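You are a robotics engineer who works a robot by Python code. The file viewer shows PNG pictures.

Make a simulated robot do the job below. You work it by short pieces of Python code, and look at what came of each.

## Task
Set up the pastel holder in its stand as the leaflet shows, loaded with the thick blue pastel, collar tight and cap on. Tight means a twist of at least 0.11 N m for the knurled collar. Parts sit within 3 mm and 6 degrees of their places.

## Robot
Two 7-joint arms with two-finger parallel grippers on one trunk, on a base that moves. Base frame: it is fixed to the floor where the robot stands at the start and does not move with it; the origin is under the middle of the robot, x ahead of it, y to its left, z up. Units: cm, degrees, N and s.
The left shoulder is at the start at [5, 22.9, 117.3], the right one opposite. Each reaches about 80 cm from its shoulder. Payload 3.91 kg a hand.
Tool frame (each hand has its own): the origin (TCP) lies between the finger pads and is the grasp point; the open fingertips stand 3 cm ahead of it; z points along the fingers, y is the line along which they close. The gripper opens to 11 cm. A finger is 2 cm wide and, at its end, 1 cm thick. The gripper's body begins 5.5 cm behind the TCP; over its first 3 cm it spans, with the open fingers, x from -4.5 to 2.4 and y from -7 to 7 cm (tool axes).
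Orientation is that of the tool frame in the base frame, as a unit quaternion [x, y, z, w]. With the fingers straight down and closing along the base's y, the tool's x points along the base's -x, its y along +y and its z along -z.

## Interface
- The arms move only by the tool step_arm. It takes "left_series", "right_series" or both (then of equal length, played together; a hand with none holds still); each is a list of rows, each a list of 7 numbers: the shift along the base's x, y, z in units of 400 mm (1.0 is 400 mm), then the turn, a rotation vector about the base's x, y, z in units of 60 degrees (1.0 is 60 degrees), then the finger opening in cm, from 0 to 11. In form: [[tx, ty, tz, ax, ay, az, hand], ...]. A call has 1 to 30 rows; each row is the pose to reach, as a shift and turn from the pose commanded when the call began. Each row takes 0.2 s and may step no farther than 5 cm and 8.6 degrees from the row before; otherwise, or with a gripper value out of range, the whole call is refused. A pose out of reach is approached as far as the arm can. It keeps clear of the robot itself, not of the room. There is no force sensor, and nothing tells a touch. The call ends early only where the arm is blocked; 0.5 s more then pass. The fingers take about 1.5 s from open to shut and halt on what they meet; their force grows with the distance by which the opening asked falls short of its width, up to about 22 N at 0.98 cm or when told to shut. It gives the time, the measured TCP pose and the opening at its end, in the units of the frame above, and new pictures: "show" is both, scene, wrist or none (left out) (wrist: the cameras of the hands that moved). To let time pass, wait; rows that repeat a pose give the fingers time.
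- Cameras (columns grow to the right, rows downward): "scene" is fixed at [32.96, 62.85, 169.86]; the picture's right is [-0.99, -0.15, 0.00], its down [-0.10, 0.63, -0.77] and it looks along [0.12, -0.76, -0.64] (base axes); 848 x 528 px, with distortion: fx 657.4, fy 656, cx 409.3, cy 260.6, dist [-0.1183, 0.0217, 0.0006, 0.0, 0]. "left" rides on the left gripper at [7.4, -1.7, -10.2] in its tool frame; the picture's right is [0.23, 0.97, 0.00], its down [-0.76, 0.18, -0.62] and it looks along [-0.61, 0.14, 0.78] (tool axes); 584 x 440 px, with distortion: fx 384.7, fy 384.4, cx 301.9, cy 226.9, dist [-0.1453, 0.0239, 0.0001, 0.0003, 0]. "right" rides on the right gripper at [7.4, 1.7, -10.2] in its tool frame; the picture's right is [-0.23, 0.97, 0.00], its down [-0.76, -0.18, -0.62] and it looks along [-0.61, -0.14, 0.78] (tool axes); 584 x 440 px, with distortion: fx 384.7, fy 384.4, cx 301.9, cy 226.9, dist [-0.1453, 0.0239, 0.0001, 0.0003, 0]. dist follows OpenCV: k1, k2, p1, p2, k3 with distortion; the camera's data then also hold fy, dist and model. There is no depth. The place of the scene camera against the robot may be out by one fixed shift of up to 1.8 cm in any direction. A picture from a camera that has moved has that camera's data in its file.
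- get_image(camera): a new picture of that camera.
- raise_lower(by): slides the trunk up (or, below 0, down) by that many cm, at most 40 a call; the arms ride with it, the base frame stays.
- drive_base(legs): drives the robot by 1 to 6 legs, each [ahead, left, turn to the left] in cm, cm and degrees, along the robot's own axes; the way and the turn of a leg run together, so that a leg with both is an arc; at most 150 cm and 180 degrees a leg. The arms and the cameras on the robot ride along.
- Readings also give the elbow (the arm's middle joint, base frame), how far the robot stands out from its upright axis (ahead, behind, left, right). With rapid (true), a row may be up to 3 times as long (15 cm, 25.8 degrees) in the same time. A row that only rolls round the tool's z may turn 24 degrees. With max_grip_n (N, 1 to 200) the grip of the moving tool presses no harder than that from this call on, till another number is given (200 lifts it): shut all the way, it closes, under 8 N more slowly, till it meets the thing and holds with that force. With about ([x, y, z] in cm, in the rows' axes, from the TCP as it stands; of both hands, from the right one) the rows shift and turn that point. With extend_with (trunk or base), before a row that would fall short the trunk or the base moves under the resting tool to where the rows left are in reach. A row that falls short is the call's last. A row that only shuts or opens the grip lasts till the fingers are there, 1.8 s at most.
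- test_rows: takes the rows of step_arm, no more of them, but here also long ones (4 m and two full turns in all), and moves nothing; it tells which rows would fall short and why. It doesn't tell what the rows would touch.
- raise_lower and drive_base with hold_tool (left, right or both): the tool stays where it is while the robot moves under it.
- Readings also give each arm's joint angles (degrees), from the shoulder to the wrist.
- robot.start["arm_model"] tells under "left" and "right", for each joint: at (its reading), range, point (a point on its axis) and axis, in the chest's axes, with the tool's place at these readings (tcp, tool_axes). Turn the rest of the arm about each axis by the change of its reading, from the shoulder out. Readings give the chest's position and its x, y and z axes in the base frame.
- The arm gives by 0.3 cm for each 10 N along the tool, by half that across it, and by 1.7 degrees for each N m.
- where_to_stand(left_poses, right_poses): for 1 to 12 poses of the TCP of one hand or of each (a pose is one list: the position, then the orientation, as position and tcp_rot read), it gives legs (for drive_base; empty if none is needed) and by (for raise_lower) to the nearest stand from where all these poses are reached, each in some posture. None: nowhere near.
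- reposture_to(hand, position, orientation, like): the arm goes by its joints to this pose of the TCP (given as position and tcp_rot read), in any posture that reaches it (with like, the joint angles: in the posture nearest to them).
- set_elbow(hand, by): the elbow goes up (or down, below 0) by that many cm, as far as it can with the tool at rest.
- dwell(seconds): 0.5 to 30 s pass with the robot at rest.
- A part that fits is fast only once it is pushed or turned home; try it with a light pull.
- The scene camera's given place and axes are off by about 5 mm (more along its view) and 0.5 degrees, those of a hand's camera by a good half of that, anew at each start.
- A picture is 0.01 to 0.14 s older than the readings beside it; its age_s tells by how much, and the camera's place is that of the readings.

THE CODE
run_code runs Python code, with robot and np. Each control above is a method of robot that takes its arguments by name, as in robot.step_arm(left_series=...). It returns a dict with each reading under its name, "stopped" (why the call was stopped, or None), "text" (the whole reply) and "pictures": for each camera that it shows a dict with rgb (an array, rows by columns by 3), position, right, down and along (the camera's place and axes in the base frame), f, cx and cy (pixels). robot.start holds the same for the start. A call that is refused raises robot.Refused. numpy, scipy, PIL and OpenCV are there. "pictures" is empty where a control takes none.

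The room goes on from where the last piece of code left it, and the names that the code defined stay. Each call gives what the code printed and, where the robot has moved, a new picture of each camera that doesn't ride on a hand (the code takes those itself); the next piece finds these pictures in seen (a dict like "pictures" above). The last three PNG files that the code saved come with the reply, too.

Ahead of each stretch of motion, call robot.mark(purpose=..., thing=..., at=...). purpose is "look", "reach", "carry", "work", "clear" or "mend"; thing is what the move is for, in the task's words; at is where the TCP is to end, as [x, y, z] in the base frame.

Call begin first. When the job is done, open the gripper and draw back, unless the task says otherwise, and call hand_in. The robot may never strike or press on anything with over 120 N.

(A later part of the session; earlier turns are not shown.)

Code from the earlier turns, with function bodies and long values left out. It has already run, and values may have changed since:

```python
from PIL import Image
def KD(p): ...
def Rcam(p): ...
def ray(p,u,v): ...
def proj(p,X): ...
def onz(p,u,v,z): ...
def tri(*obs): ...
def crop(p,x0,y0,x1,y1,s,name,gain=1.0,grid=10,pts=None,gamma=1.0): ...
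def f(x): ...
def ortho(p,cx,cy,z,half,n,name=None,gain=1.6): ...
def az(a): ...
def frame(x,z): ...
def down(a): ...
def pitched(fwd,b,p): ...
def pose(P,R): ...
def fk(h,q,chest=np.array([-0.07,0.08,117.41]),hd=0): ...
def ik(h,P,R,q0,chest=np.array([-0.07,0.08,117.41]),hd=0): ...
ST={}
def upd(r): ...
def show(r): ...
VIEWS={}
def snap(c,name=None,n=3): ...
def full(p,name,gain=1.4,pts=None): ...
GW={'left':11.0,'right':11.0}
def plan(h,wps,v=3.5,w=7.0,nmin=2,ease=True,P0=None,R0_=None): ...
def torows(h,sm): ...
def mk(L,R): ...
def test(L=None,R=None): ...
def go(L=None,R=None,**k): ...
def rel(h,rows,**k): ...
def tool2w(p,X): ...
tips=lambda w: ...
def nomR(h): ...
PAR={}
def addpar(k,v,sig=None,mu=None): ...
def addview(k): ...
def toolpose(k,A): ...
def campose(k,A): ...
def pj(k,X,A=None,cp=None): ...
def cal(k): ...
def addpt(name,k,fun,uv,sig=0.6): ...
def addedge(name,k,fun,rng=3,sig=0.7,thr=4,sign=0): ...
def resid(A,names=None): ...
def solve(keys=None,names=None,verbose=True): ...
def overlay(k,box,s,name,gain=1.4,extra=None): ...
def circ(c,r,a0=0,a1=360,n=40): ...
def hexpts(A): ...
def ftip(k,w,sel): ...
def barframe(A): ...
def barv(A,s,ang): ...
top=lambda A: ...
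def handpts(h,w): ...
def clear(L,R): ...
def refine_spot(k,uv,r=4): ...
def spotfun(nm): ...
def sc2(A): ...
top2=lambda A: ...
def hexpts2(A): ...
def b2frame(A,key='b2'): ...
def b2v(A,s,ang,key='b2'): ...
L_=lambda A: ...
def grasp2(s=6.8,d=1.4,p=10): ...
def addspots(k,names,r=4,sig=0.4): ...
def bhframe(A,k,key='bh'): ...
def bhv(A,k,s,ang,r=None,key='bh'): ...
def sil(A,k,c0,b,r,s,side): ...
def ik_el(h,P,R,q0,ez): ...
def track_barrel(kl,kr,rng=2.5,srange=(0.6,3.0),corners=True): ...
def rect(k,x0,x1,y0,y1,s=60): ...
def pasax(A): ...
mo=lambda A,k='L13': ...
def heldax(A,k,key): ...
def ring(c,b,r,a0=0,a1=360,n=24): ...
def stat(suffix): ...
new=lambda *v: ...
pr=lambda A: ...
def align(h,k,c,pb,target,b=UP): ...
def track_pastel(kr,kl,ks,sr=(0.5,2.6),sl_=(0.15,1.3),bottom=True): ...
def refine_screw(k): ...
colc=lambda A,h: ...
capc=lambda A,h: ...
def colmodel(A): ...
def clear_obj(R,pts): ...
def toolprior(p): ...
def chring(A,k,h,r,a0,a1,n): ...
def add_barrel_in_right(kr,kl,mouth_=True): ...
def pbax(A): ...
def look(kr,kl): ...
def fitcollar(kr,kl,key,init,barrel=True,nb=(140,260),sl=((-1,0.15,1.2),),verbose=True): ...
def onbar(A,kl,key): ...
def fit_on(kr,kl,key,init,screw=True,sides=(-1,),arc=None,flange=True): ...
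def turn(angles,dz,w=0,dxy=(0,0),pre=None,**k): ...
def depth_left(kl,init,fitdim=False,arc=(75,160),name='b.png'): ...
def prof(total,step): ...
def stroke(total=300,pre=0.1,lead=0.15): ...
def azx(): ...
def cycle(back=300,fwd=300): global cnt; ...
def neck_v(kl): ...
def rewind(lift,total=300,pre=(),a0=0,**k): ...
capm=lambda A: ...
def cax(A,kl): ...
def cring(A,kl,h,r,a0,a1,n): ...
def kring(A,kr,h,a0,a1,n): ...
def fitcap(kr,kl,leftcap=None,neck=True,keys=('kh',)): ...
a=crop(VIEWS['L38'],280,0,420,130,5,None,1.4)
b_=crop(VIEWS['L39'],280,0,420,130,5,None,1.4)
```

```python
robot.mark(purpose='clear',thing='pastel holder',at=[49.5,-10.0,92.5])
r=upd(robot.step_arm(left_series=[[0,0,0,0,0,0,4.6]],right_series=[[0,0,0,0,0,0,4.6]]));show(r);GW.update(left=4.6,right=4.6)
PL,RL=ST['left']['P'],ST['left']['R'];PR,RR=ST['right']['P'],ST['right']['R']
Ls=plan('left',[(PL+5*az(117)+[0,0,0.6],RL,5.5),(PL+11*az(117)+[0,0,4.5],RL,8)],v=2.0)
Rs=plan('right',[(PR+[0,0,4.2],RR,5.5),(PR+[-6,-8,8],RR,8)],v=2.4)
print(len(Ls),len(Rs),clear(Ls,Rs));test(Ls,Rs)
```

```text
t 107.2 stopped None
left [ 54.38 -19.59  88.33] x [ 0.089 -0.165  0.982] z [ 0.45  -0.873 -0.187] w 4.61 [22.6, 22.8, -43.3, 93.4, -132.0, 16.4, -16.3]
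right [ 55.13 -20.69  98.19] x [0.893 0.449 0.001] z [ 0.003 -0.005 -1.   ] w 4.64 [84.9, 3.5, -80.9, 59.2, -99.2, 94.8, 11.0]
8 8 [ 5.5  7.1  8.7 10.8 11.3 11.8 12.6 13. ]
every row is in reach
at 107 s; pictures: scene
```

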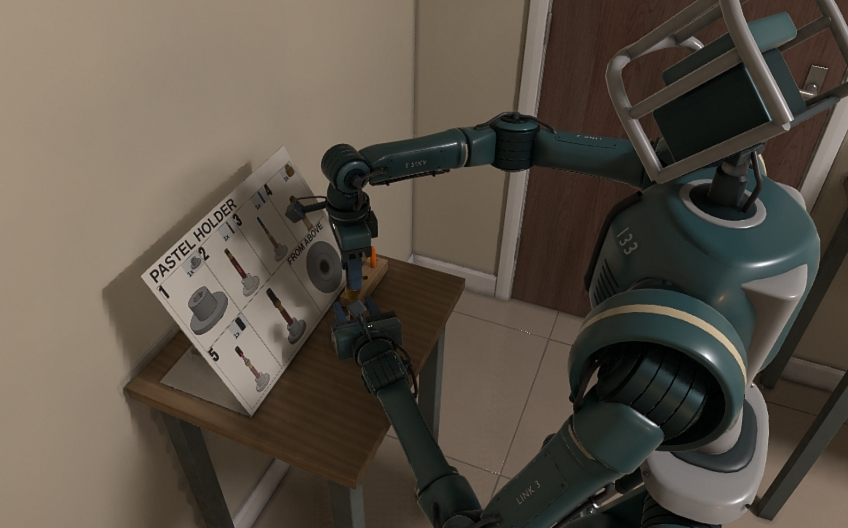

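```python
r=go(Ls,Rs)
snap('left','L40');addview('L40');snap('scene','S10')
addspots('L40',['grey','purple2','bg','bl','purple'])
addpar('st3',PAR['stand2'],[0.5,0.5])
for it in range(2):
    addedge('fl3','L40',lambda A:circ([*A['st3'],A['sdim'][2]],A['sdim'][1],0,230,40),rng=3)
    addedge('top3','L40',lambda A:circ([*A['st3'],A['stand'][2]],A['sdim'][0],0,230,30),rng=3,thr=2)
    solve(['st3','v_L40'],new('L40'),verbose=False)
stat(('L40',));print('stand',PAR['st3'],'was',PAR['stand2'])
z0=PAR['stand'][2]-2.84;C=lambda s:np.array([*PAR['st3'],z0+s])
ex=np.vstack([circ(C(8.29),0.85,30,200,12),circ(C(10.48),1.33,30,200,14),circ(C(12.0),1.1,30,200,12),circ(C(16.05),1.1,0,360,24)])
full(VIEWS['L40'],'a.png');crop(VIEWS['L40'],230,0,400,220,5,'b.png',1.4,pts=pj('L40',ex));crop(VIEWS['S10'],300,230,440,370,7,'c.png',2)
```

```text
t 109.7 stopped None
left [49.44 -9.83 92.78] x [ 0.089 -0.162  0.983] z [ 0.444 -0.877 -0.185] w 8.05 [9.4, 40.4, -34.1, 117.1, -132.0, 19.1, -8.8]
right [ 49.09 -28.82 106.39] x [0.894 0.448 0.005] z [ 0.011 -0.01  -1.   ] w 8.0 [92.4, 22.4, -78.8, 80.8, -90.5, 102.3, 14.7]
grey [2.4 2. ]; purple2 [ 0.  -0.3]; bg [ 0.2 -0.1]; bl [-1.3  0.1]; purple [ 0.3 -0.4]; 
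{'grey@L40': (2, 2.15), 'purple2@L40': (2, 0.23), 'bg@L40': (2, 0.08), 'bl@L40': (2, 0.98), 'purple@L40': (2, 0.21), 'fl3@L40': (40, 0.5), 'top3@L40': (30, 0.46)}
stand [ 55.063 -20.879] was [ 55.069 -20.799]
at 110 s; pictures: scene, a.png, b.png, c.png
```

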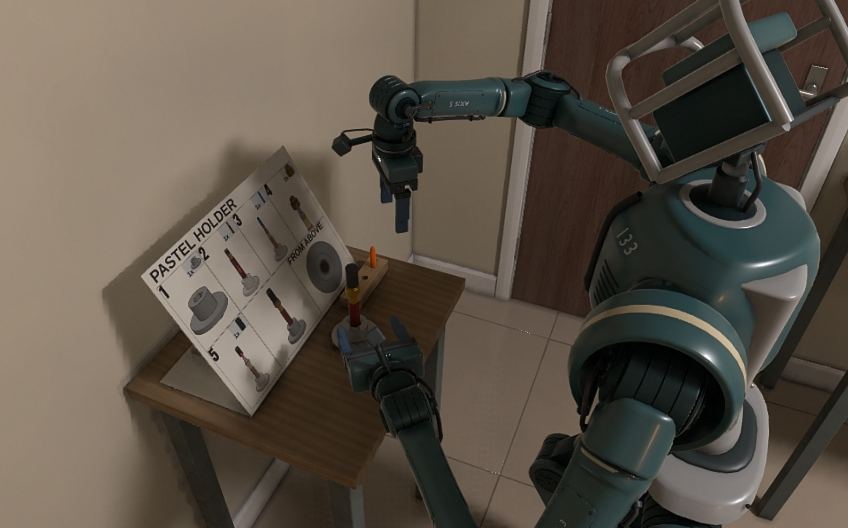

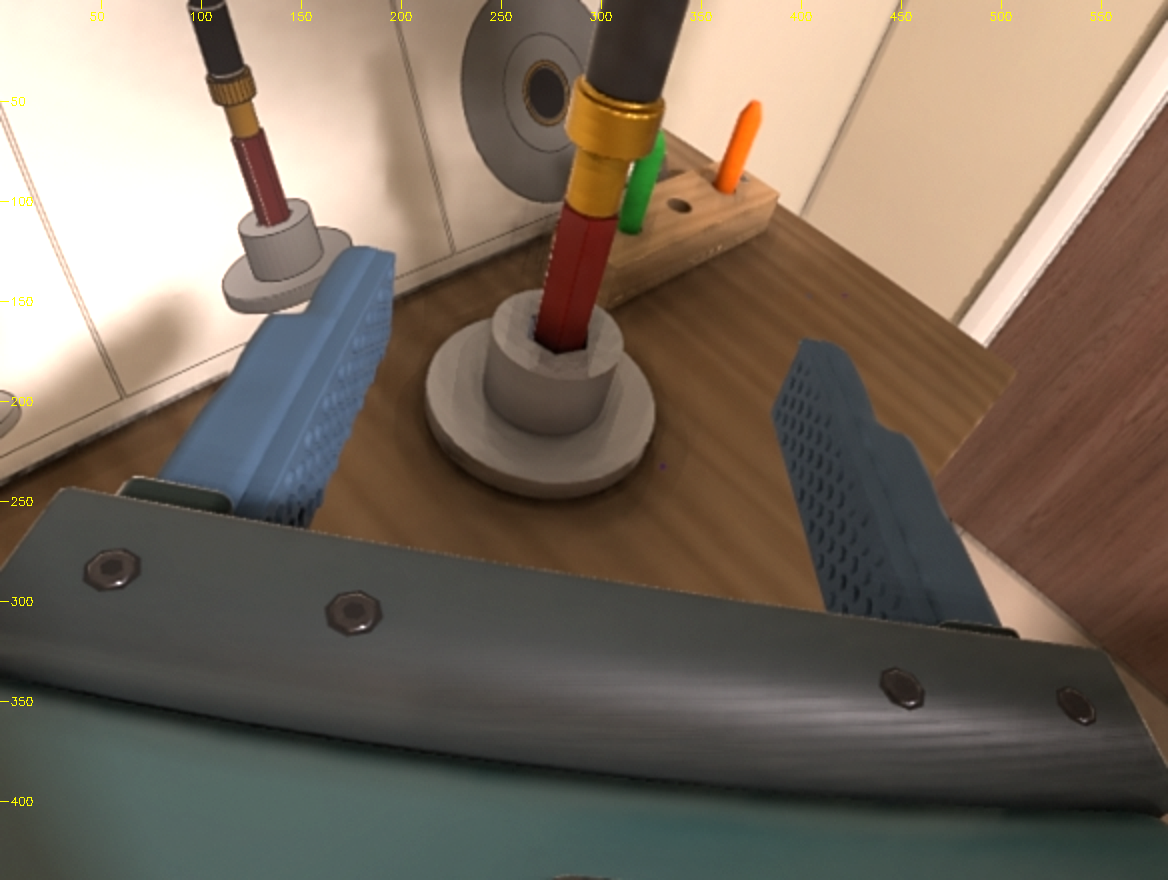

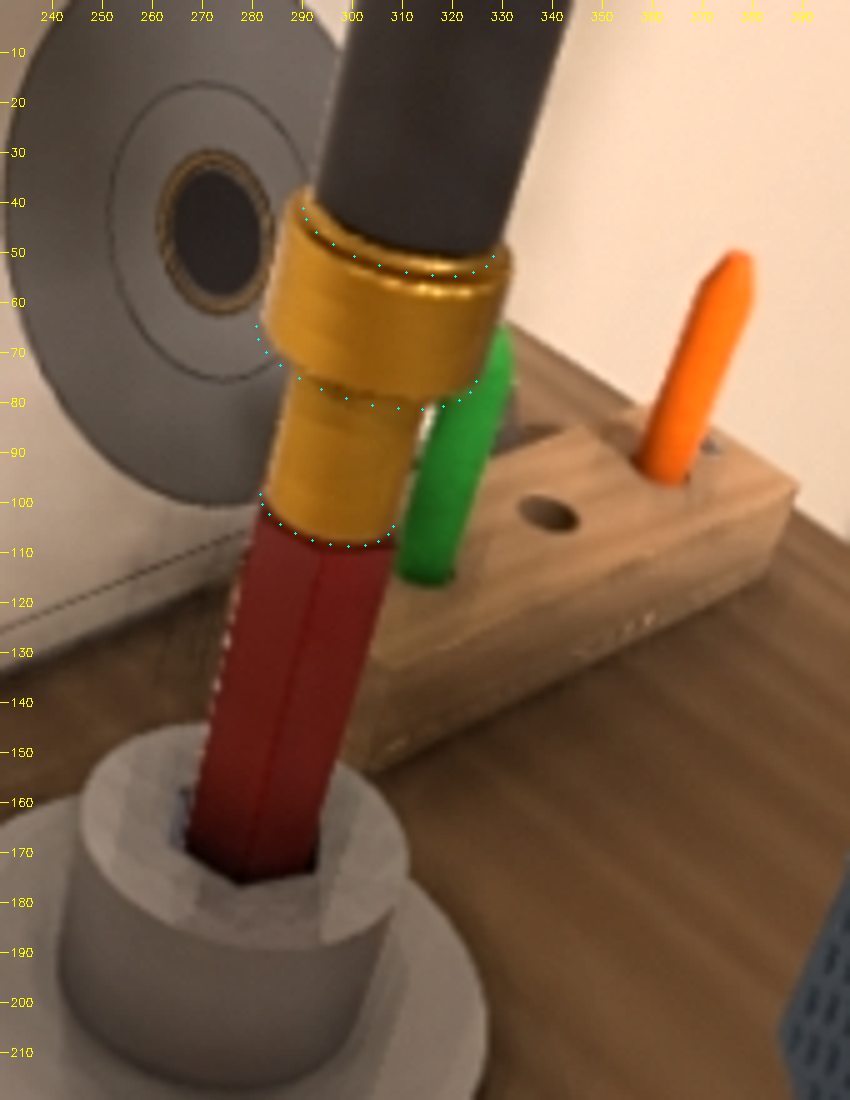

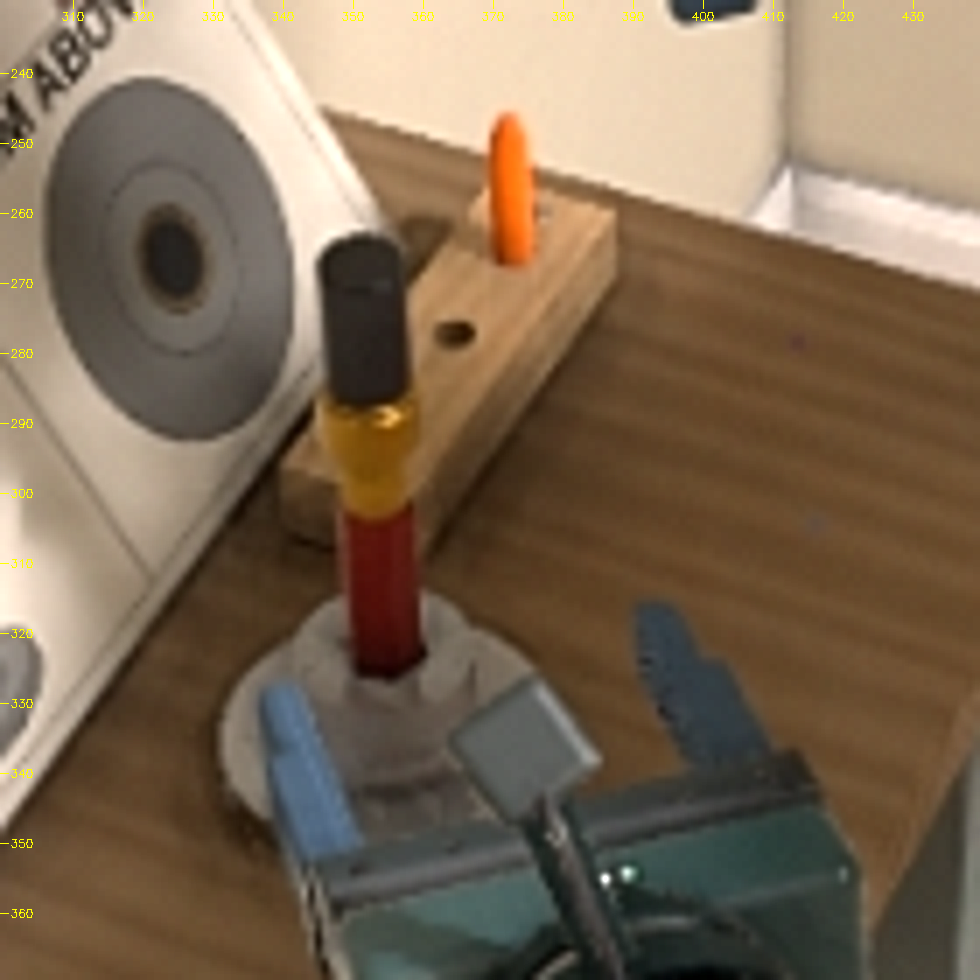

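Request:
hand_in()

```text
Handed in.
```

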